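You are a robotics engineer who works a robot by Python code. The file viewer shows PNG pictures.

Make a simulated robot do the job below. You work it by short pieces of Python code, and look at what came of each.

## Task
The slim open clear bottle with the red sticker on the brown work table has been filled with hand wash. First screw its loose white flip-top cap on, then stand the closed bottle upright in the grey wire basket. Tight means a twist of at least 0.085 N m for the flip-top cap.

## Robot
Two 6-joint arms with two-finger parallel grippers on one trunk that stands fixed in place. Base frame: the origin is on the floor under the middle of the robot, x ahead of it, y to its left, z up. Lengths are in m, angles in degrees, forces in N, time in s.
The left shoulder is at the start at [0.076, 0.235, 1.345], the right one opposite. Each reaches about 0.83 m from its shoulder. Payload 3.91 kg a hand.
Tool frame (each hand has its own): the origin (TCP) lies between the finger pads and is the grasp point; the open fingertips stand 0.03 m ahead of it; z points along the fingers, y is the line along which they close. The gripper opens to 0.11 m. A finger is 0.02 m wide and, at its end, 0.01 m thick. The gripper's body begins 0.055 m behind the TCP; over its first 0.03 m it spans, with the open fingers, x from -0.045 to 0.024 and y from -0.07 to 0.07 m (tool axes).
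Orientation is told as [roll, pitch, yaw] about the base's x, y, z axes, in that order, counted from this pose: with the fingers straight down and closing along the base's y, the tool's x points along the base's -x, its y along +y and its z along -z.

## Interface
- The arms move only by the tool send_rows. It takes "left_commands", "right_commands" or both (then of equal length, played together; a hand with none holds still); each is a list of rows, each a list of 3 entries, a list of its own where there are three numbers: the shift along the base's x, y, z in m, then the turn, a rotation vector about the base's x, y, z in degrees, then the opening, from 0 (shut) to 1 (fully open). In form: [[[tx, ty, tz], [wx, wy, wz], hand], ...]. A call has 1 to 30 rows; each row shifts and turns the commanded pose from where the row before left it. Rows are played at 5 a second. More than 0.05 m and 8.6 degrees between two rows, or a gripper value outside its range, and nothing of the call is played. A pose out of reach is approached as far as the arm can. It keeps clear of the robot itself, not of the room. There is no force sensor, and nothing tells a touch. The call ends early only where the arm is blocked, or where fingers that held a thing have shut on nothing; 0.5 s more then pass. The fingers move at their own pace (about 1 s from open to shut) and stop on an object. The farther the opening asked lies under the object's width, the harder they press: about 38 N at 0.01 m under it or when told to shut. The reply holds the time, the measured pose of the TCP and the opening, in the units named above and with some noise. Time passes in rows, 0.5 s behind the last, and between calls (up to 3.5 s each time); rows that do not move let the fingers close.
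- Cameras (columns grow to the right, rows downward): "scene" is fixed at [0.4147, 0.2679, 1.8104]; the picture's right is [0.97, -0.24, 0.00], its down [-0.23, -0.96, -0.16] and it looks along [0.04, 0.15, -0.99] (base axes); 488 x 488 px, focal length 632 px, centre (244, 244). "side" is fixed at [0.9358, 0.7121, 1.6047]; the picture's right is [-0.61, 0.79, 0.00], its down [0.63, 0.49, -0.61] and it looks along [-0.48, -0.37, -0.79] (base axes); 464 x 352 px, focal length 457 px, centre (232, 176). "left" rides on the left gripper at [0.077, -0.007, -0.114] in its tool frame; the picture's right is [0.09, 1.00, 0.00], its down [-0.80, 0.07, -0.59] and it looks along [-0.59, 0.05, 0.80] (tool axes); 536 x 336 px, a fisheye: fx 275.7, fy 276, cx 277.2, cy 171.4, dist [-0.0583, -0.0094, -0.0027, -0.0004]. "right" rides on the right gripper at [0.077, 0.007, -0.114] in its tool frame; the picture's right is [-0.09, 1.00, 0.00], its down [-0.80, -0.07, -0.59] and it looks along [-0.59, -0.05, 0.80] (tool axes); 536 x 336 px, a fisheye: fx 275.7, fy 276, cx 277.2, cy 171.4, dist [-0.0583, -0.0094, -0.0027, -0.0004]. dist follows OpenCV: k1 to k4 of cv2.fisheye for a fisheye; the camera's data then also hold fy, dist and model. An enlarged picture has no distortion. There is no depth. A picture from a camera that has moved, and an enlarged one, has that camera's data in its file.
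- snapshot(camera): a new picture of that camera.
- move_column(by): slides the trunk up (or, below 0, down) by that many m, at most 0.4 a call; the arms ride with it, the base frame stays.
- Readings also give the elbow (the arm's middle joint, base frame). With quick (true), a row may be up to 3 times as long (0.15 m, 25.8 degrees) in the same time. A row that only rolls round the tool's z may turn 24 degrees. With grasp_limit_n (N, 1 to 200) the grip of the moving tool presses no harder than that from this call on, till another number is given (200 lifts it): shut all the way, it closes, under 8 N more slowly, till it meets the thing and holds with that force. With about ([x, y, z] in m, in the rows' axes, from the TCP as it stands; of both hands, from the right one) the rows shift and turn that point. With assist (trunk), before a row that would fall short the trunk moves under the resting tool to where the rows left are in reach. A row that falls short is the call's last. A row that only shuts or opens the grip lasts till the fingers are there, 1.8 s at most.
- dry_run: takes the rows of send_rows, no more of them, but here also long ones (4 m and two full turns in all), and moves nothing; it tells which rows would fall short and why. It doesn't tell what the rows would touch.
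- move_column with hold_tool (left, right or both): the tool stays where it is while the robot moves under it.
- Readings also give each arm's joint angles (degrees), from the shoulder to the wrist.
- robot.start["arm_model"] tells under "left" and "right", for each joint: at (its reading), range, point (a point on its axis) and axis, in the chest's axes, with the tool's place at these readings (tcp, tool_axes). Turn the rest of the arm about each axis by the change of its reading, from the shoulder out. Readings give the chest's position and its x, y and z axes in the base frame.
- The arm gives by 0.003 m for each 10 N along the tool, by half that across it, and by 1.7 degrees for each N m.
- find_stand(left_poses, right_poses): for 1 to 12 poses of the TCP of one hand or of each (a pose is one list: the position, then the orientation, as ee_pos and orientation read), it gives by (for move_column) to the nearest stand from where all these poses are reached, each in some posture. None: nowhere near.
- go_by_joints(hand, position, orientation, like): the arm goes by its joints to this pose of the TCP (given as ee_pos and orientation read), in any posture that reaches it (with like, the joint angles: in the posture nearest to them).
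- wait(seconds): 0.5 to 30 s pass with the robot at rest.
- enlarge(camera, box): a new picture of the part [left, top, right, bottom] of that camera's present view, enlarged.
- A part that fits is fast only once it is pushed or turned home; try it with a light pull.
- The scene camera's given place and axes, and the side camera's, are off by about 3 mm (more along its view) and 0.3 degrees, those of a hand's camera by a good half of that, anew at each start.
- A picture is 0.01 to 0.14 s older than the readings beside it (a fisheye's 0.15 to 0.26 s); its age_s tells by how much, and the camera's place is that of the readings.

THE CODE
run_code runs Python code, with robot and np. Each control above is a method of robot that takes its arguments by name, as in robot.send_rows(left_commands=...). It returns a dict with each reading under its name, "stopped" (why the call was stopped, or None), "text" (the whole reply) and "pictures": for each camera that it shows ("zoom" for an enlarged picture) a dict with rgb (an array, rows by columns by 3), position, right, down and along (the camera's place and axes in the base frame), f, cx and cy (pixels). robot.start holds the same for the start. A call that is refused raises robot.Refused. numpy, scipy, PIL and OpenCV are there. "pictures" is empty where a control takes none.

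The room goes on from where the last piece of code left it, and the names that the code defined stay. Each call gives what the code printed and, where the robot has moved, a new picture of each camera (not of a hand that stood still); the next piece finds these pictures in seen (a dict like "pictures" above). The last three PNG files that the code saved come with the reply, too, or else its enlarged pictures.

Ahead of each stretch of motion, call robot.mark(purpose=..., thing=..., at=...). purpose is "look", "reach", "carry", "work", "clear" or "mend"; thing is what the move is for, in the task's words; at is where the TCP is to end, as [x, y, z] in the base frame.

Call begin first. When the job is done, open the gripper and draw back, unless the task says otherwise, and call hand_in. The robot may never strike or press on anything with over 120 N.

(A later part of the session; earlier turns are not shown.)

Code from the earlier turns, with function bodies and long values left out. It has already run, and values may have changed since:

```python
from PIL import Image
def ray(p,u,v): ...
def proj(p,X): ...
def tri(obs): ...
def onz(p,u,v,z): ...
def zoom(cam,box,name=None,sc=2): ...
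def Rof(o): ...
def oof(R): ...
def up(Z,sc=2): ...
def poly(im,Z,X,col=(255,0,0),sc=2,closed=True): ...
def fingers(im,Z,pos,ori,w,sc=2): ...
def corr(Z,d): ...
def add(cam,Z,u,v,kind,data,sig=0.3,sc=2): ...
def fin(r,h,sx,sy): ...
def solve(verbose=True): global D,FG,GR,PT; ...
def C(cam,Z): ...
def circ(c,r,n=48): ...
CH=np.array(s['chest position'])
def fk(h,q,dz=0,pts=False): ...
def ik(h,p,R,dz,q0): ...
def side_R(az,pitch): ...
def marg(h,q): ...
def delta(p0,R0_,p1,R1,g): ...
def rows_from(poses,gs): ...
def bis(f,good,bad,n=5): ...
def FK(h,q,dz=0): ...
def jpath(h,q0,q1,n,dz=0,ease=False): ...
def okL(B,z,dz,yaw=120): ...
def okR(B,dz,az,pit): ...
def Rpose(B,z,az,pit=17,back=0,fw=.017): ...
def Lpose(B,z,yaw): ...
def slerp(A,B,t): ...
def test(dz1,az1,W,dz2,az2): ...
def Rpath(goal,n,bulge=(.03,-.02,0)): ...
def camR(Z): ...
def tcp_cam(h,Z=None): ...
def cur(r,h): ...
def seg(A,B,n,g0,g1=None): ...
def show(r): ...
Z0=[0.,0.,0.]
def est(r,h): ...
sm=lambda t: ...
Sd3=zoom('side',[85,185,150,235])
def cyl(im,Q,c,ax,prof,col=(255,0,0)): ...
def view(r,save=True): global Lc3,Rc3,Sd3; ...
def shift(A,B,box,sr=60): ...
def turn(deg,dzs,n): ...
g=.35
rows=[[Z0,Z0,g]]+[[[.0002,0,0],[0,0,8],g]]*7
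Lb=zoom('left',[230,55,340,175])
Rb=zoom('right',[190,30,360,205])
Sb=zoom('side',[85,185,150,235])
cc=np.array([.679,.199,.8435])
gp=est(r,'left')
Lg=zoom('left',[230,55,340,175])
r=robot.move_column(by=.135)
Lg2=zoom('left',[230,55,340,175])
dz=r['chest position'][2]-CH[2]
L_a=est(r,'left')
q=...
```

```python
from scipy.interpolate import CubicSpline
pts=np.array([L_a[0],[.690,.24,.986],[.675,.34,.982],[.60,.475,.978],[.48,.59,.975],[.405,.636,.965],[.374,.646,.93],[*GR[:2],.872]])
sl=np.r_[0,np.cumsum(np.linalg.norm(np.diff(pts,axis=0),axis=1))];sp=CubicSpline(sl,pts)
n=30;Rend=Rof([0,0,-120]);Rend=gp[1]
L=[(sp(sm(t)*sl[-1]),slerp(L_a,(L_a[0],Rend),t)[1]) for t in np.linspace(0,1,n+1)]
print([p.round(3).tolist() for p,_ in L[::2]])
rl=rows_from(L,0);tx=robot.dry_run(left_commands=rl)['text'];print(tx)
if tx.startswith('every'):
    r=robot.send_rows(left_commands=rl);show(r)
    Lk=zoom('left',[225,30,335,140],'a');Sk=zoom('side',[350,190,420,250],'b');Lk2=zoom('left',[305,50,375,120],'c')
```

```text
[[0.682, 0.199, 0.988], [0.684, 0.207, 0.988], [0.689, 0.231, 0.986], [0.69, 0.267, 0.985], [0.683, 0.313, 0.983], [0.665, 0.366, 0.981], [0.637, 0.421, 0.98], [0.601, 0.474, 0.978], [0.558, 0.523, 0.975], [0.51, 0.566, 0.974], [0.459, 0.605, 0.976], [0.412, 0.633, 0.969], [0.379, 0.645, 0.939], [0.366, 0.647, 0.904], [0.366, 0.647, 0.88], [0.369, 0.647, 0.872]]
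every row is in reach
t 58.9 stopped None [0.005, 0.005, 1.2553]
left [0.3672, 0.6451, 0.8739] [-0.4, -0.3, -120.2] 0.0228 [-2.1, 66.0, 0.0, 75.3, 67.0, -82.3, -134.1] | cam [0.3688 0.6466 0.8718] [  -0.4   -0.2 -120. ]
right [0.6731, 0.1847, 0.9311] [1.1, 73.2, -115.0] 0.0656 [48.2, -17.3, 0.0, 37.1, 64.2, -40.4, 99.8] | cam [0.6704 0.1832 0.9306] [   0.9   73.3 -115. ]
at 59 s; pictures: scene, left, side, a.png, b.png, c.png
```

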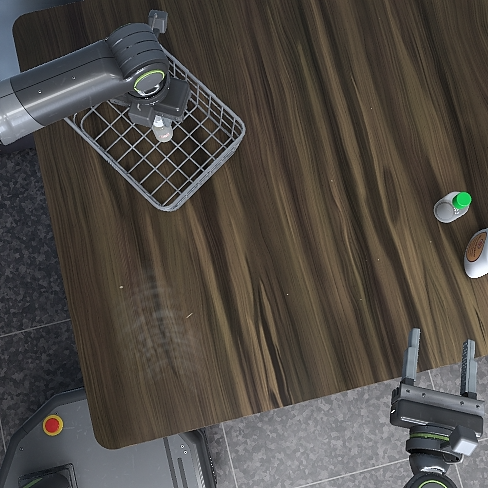

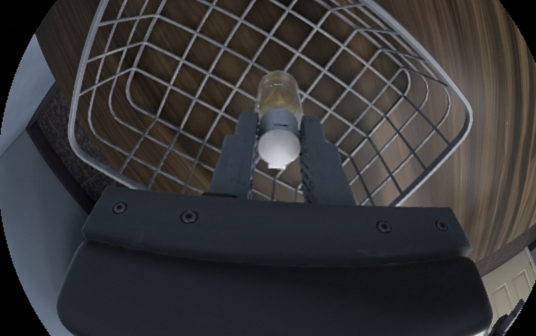

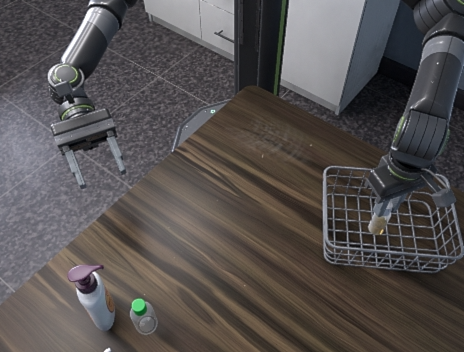

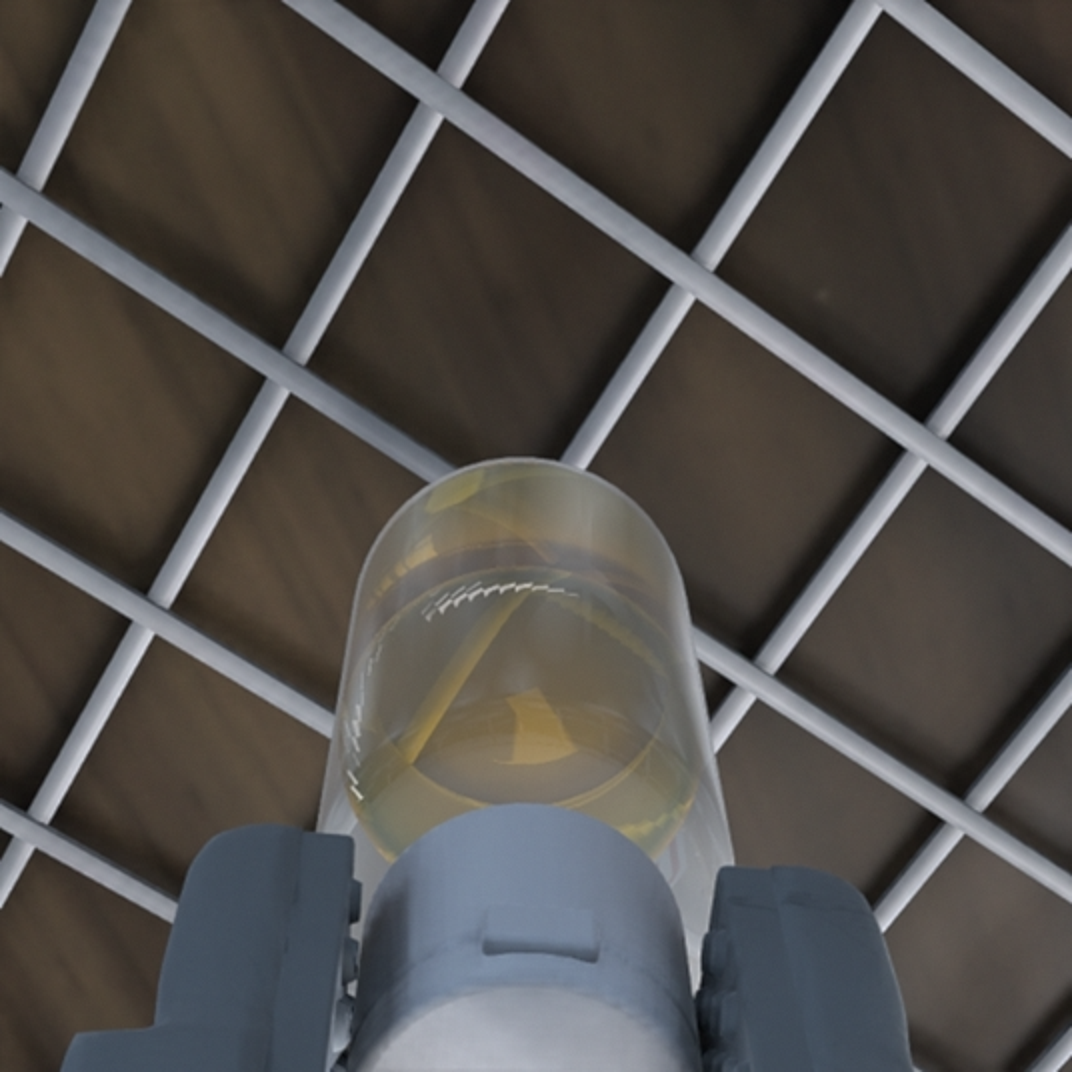

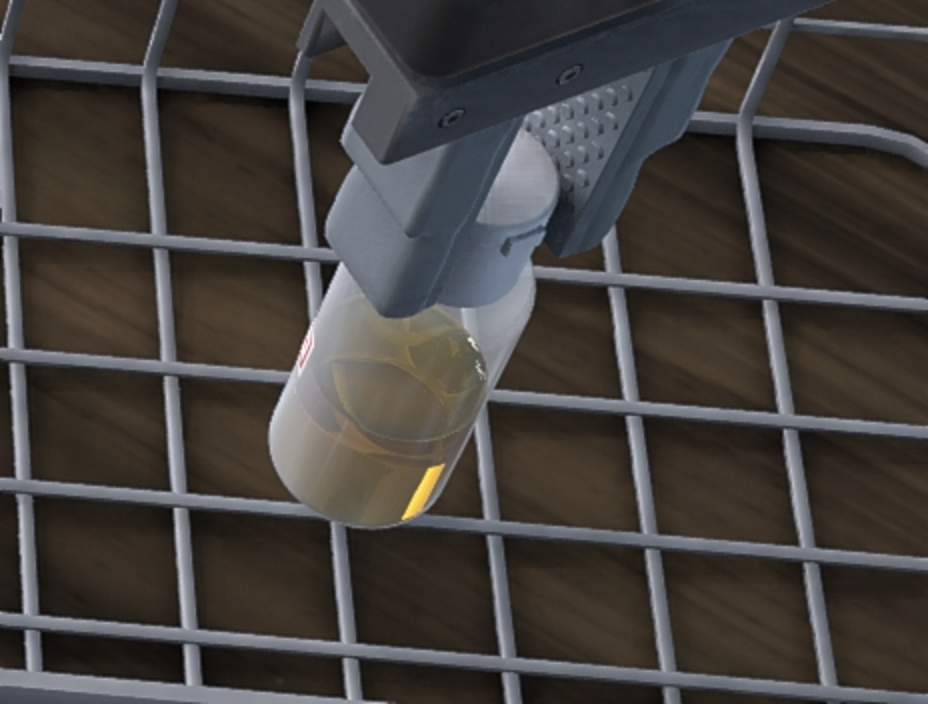

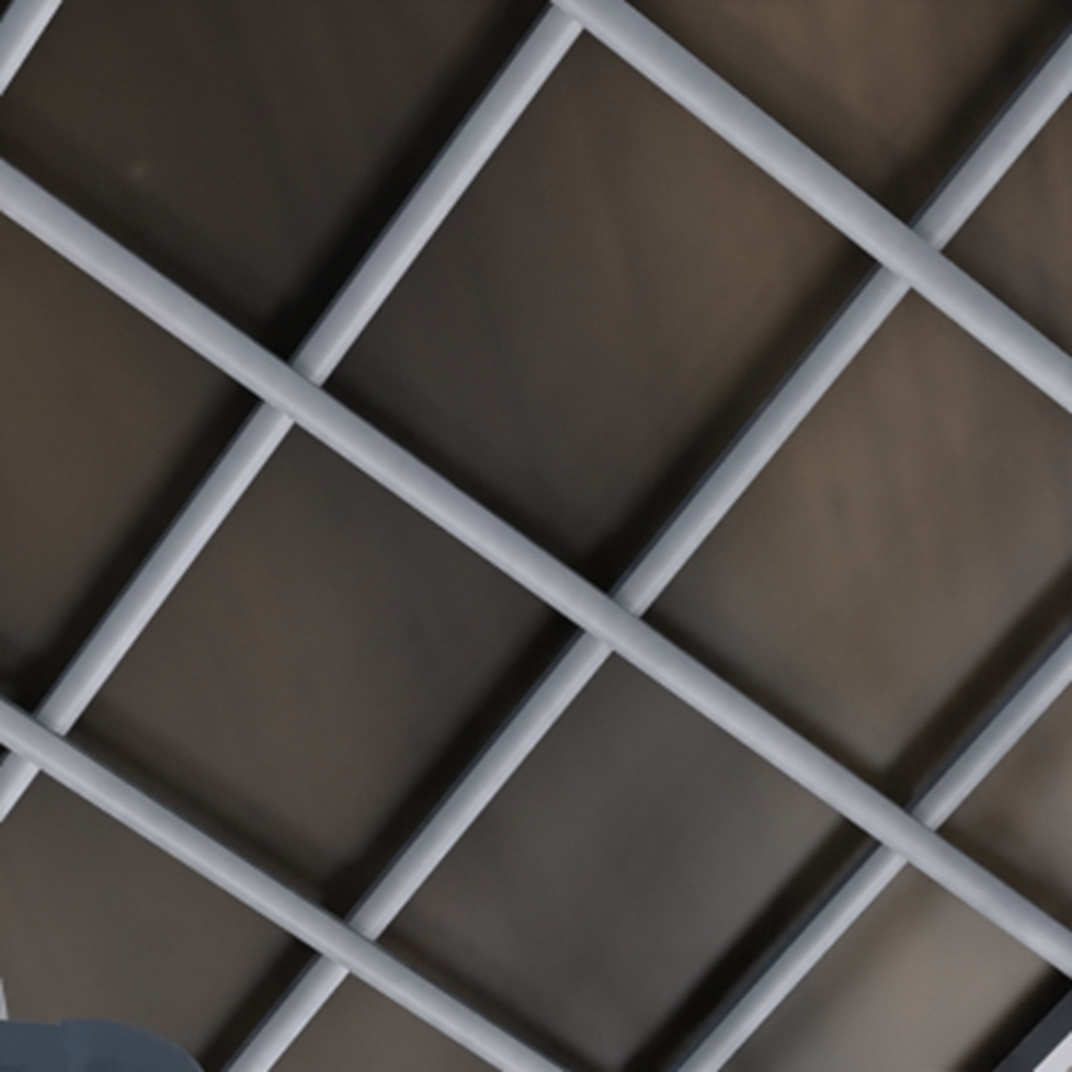

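```python
Q=C('left',Lk)
X=(onz(Q,293/2,375/2,.7532)+onz(Q,760/2,683/2,.7532))/2;print(X,np.linalg.norm(onz(Q,22/2,197/2,.7532)-onz(Q,970/2,820/2,.7532))/4)
p,R=tcp_cam('left',Lk);base=p+R@(gp[1].T@[0,0,-.1047]);print(base)
d=np.r_[np.clip((X-base)[:2],-.003,.003),-.0148]
w=np.array([.22,.24,.2,.15,.11,.08])
r=robot.send_rows(left_commands=[[list(d*k),Z0,0] for k in w]);show(r)
Lk3=zoom('left',[225,30,335,140],'a');Sk3=zoom('side',[350,190,420,250],'b');Ck3=zoom('scene',[125,90,205,170],'c')
print(shift(Lk,Lk3,(460,900,620,1000)),shift(Sk,Sk3,(420,50,600,140),100))
print(proj(C('side',Sk),[[.385,.63,.935],[.385+d[0],.63+d[1],.935+d[2]]])*2)
```

```text
[0.36995 0.64905 0.7532 ] 0.027819923166680402
[0.36880272 0.64667495 0.76714923]
t 60.2 stopped None [0.0051, 0.0049, 1.2553]
left [0.3663, 0.6482, 0.8593] [-0.4, -0.3, -120.2] 0.0228 [-1.1, 64.0, 0.0, 72.9, 65.1, -81.8, -135.8] | cam [0.3677 0.6497 0.8591] [  -0.4   -0.2 -120.1]
right [0.6731, 0.1848, 0.9311] [1.1, 73.2, -115.0] 0.0656 [48.2, -17.3, 0.0, 37.1, 64.2, -40.4, 99.8] | cam [0.6705 0.1832 0.9307] [   0.9   73.3 -115. ]
(0, 0, 0.99) (-16, 64, 0.95)
[[475.56281827 -65.12454294]
 [461.13453434   3.10127478]]
at 60 s; pictures: scene, left, side, a.png, b.png, c.png
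```

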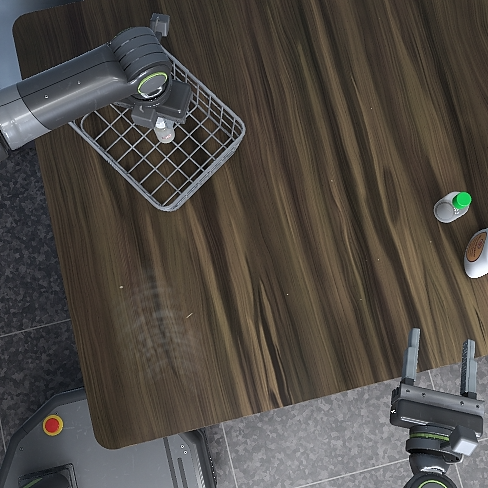

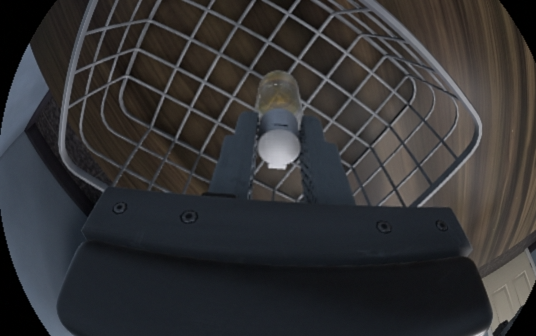

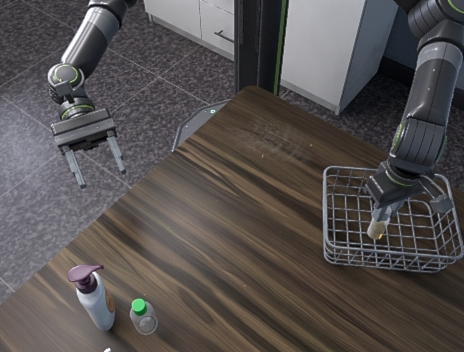

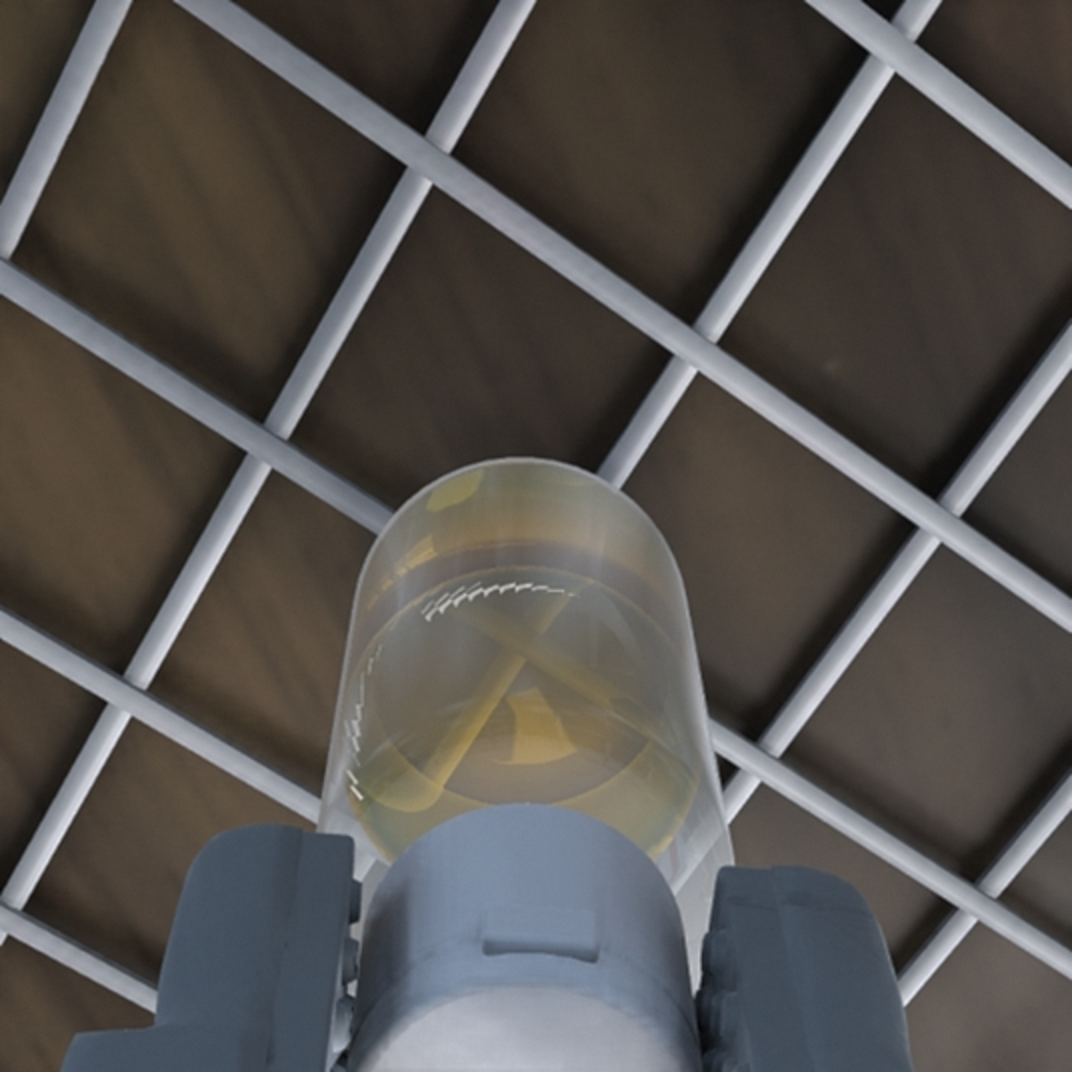

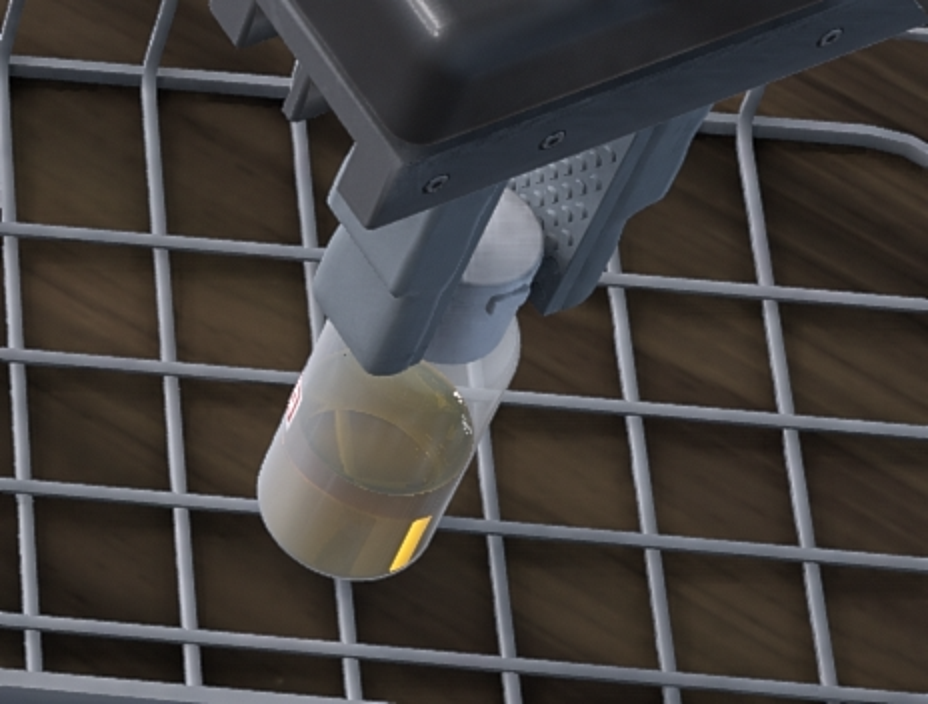

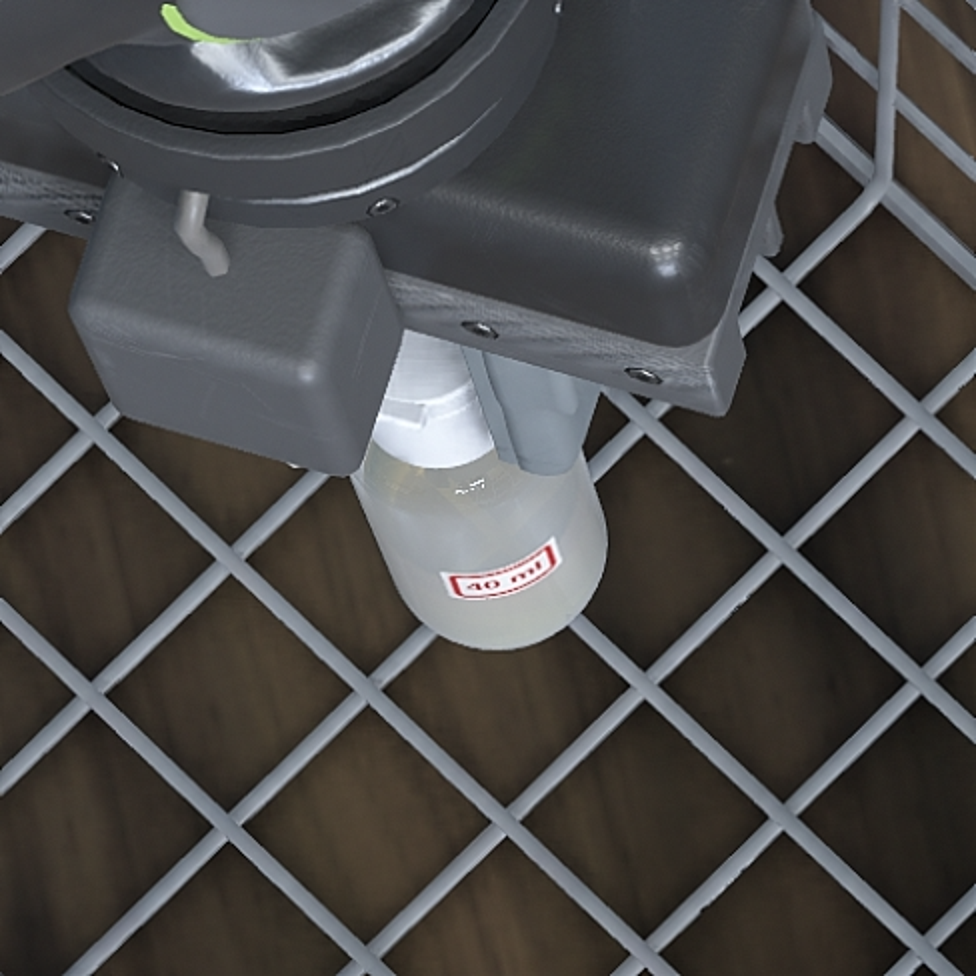

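```python
r=robot.send_rows(left_commands=[[[0,0,-.0015],Z0,0]]);show(r)
Lk4=zoom('left',[225,30,335,140]);Sk4=zoom('side',[350,190,420,250])
print(shift(Lk3,Lk4,(460,900,620,1000)),shift(Sk3,Sk4,(410,120,600,200)),shift(Sk3,Sk4,(330,470,440,580)))
robot.mark(purpose='clear',thing='closed bottle',at=[.367,.648,.96])
r=robot.send_rows(left_commands=[[Z0,Z0,.38]]);show(r)
Lk5=zoom('left',[225,30,335,140],'a');Sk5=zoom('side',[350,190,420,250],'b');Ck5=zoom('scene',[125,90,205,170],'c')
print(shift(Lk4,Lk5,(460,900,620,1000)))
```

```text
t 60.5 stopped None [0.0048, 0.0045, 1.2554]
left [0.3663, 0.6484, 0.8593] [-0.3, -0.2, -120.1] 0.0228 [-1.0, 64.0, 0.0, 72.7, 65.1, -81.8, -136.0] | cam [0.3676 0.6498 0.859 ] [  -0.3   -0.2 -120.1]
right [0.6729, 0.1846, 0.9313] [1.1, 73.2, -115.0] 0.0656 [48.2, -17.3, 0.0, 37.1, 64.2, -40.4, 99.8] | cam [0.6702 0.183  0.9308] [   0.9   73.3 -115.1]
(0, 0, 0.99) (1, 1, 0.99) (0, 1, 0.99)
t 61.6 stopped None [0.0049, 0.0048, 1.2553]
left [0.3681, 0.6477, 0.8562] [-0.3, -0.5, -120.0] 0.0415 [-1.0, 63.7, 0.0, 72.6, 65.0, -81.7, -136.1] | cam [0.3668 0.6488 0.8562] [  -0.4   -0.4 -120. ]
right [0.6729, 0.1847, 0.9311] [1.1, 73.2, -115.0] 0.0656 [48.2, -17.3, 0.0, 37.1, 64.2, -40.4, 99.8] | cam [0.6703 0.1831 0.9307] [   0.9   73.3 -115.1]
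(-1, 21, 0.87)
at 62 s; pictures: scene, left, side, a.png, b.png, c.png
```

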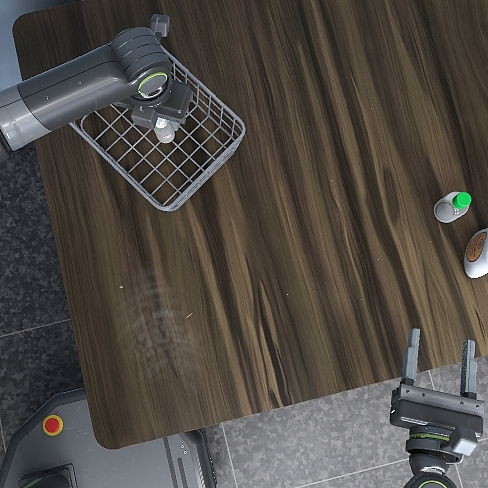

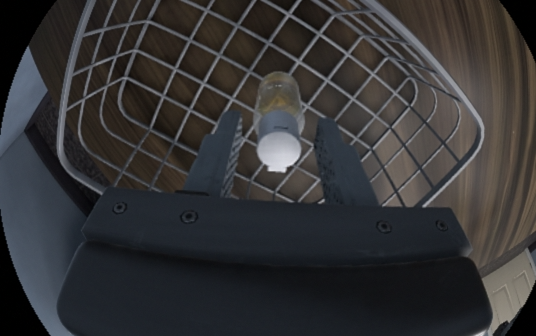

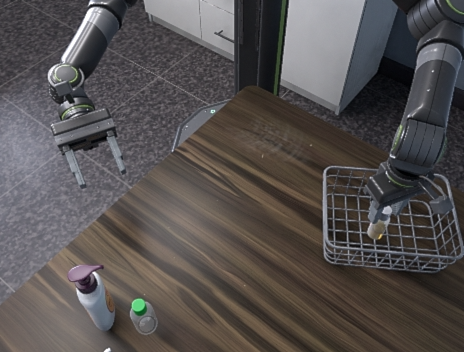

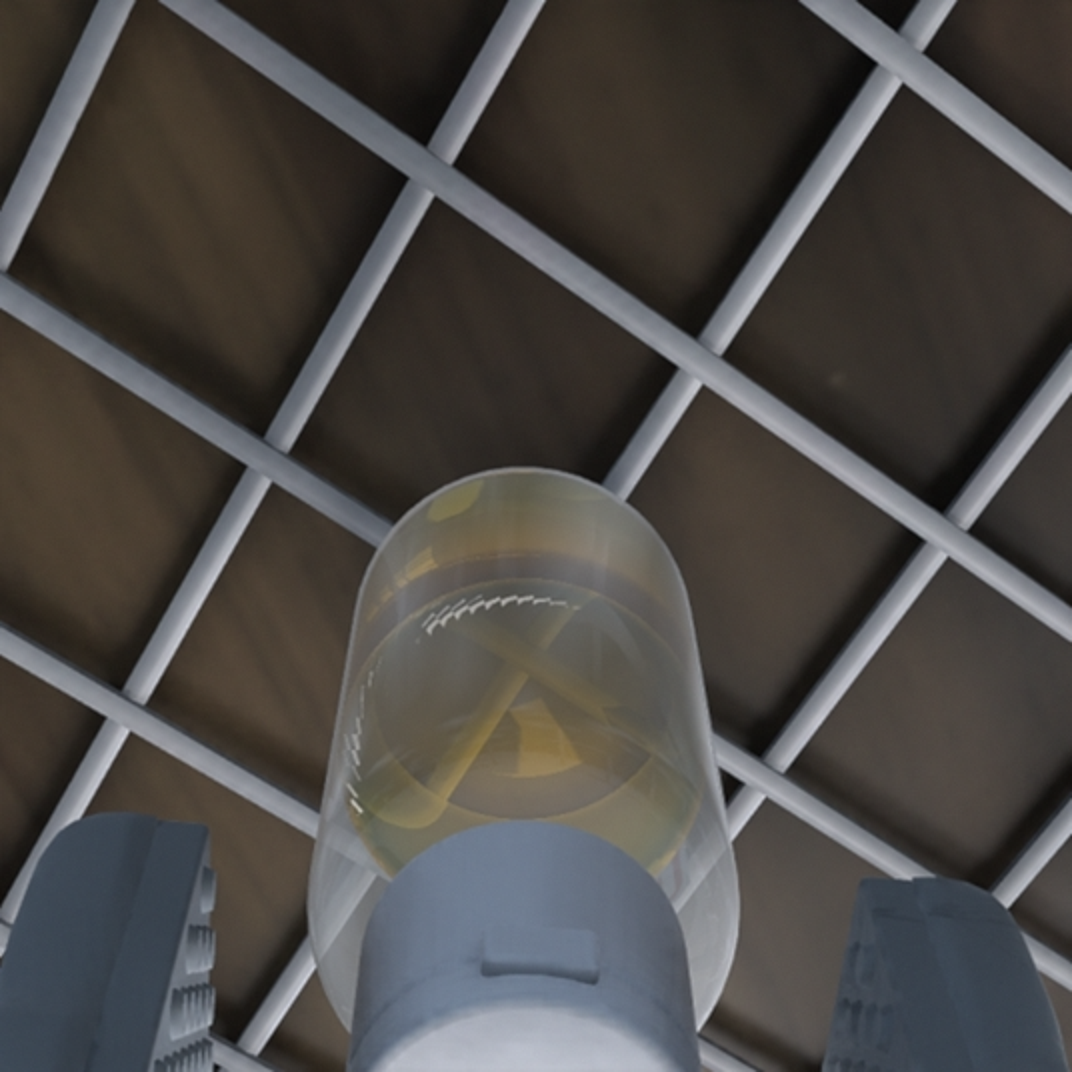

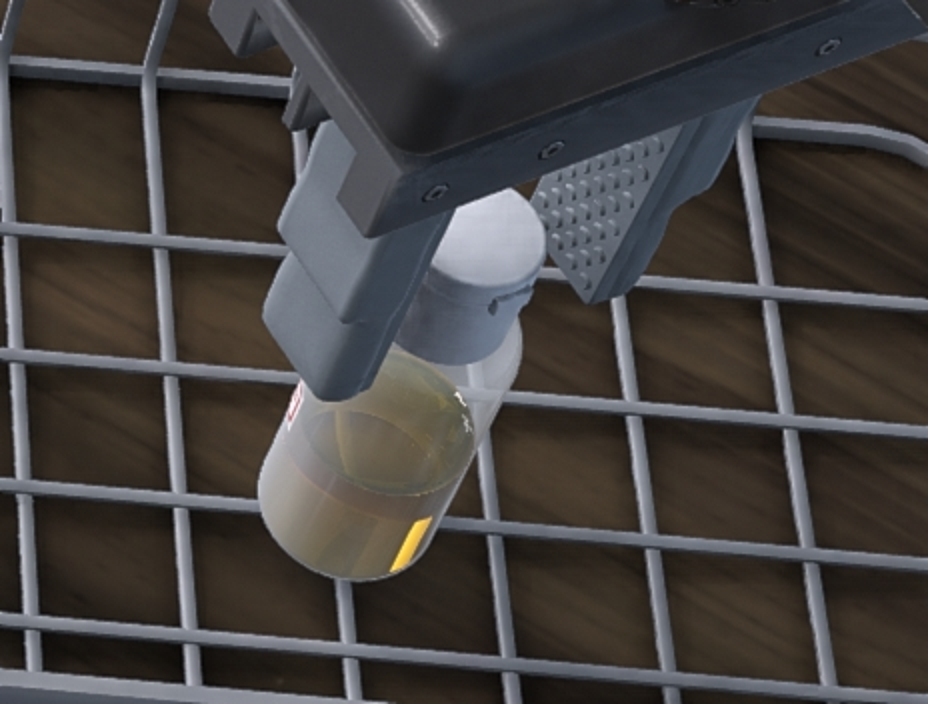

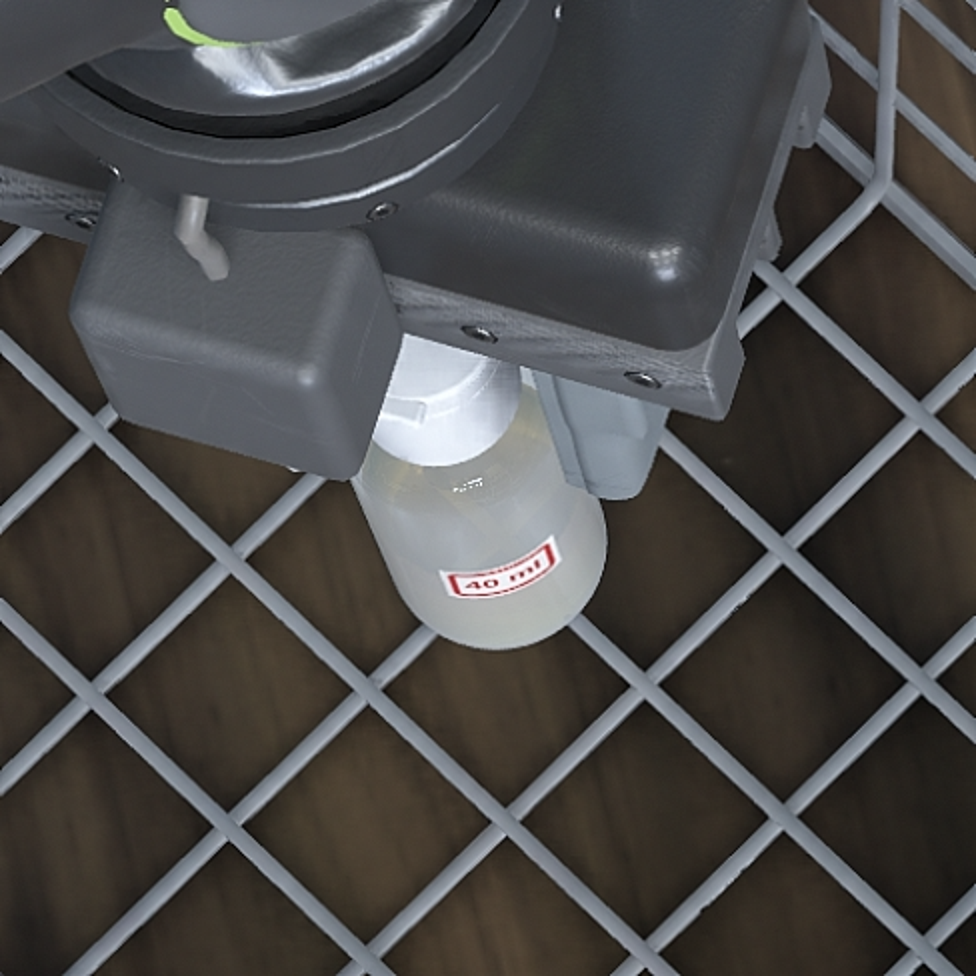

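```python
zs=[.008,.016,.022,.026,.026,.022,.014,.006]
rows=[[[0,0,z],Z0,float(o)] for z,o in zip(zs,np.linspace(.46,1,8))]
print(robot.dry_run(left_commands=rows)['text'])
robot.mark(purpose='clear',thing='closed bottle',at=[.367,.648,.996])
r=robot.send_rows(left_commands=rows);show(r)
zoom('side',[345,185,425,250],'a');zoom('scene',[125,90,205,170],'b')
print()
```

```text
every row is in reach
t 64.1 stopped None [0.005, 0.005, 1.2553]
left [0.3701, 0.648, 0.9973] [-0.1, -0.3, -120.1] 0.1099 [-7.3, 85.9, 0.0, 83.8, 86.8, -82.6, -128.2] | cam [0.3696 0.6492 0.9961] [-1.0e-01 -2.0e-01 -1.2e+02]
right [0.6731, 0.1848, 0.9312] [1.1, 73.2, -115.0] 0.0656 [48.2, -17.3, 0.0, 37.1, 64.2, -40.4, 99.8] | cam [0.6704 0.1833 0.9307] [   0.9   73.3 -115. ]
at 64 s; pictures: scene, left, side, a.png, b.png
```

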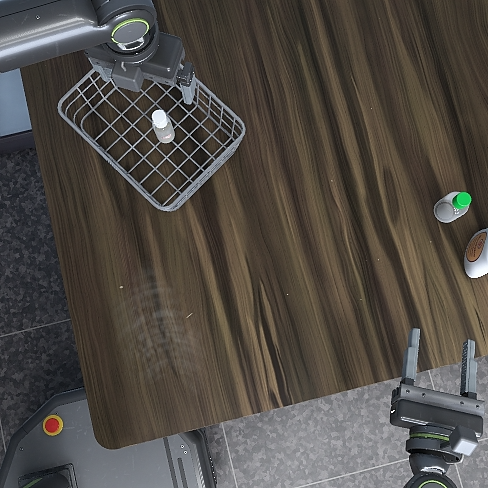

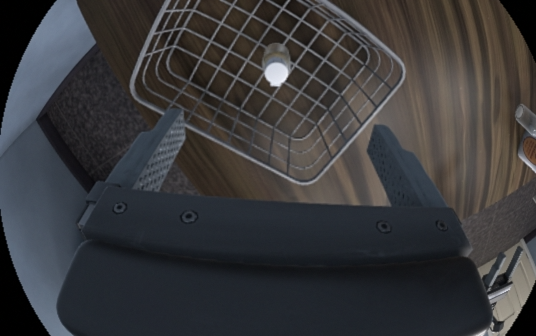

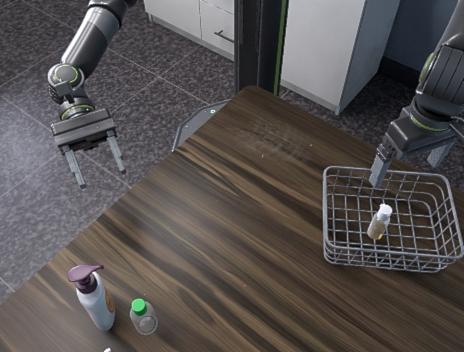

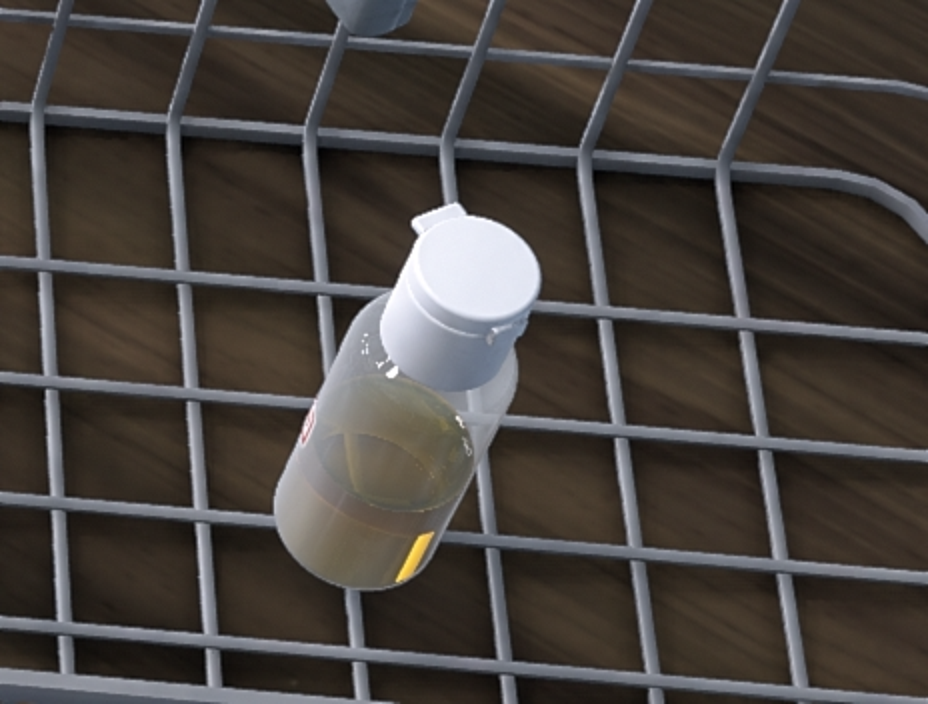

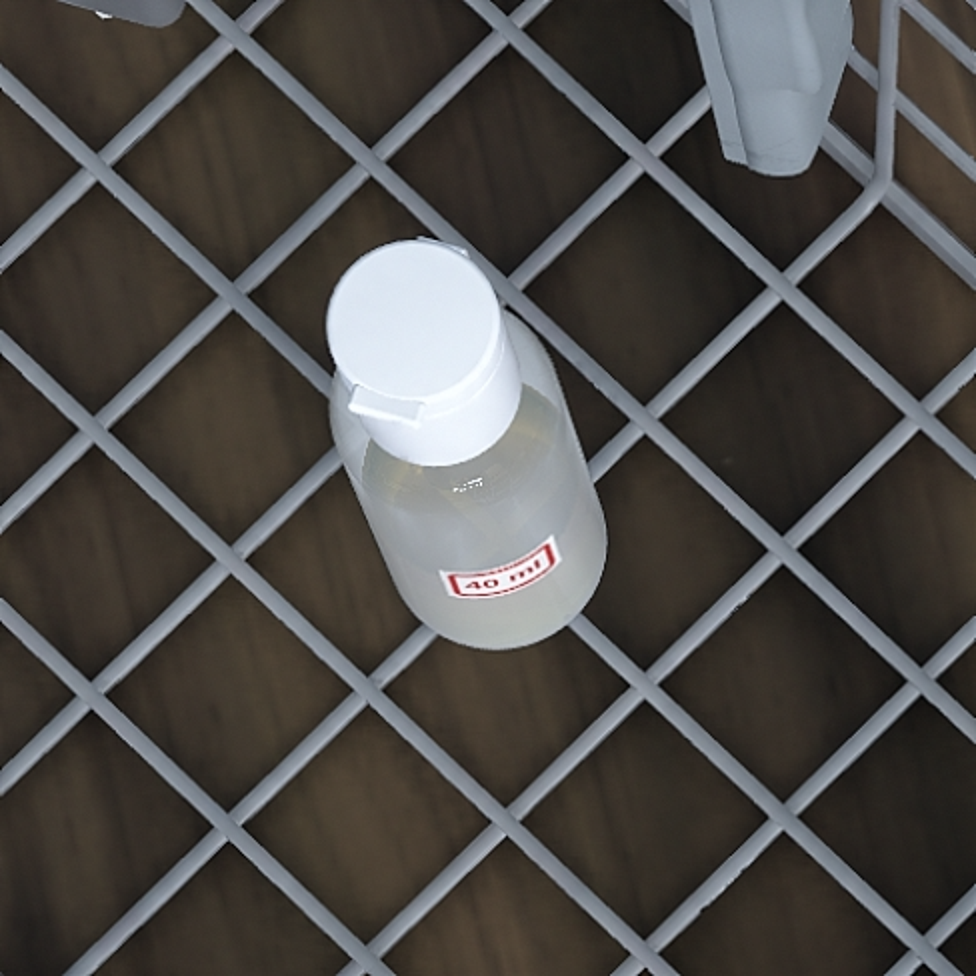

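Request:
hand_in()

```text
Handed in.
```

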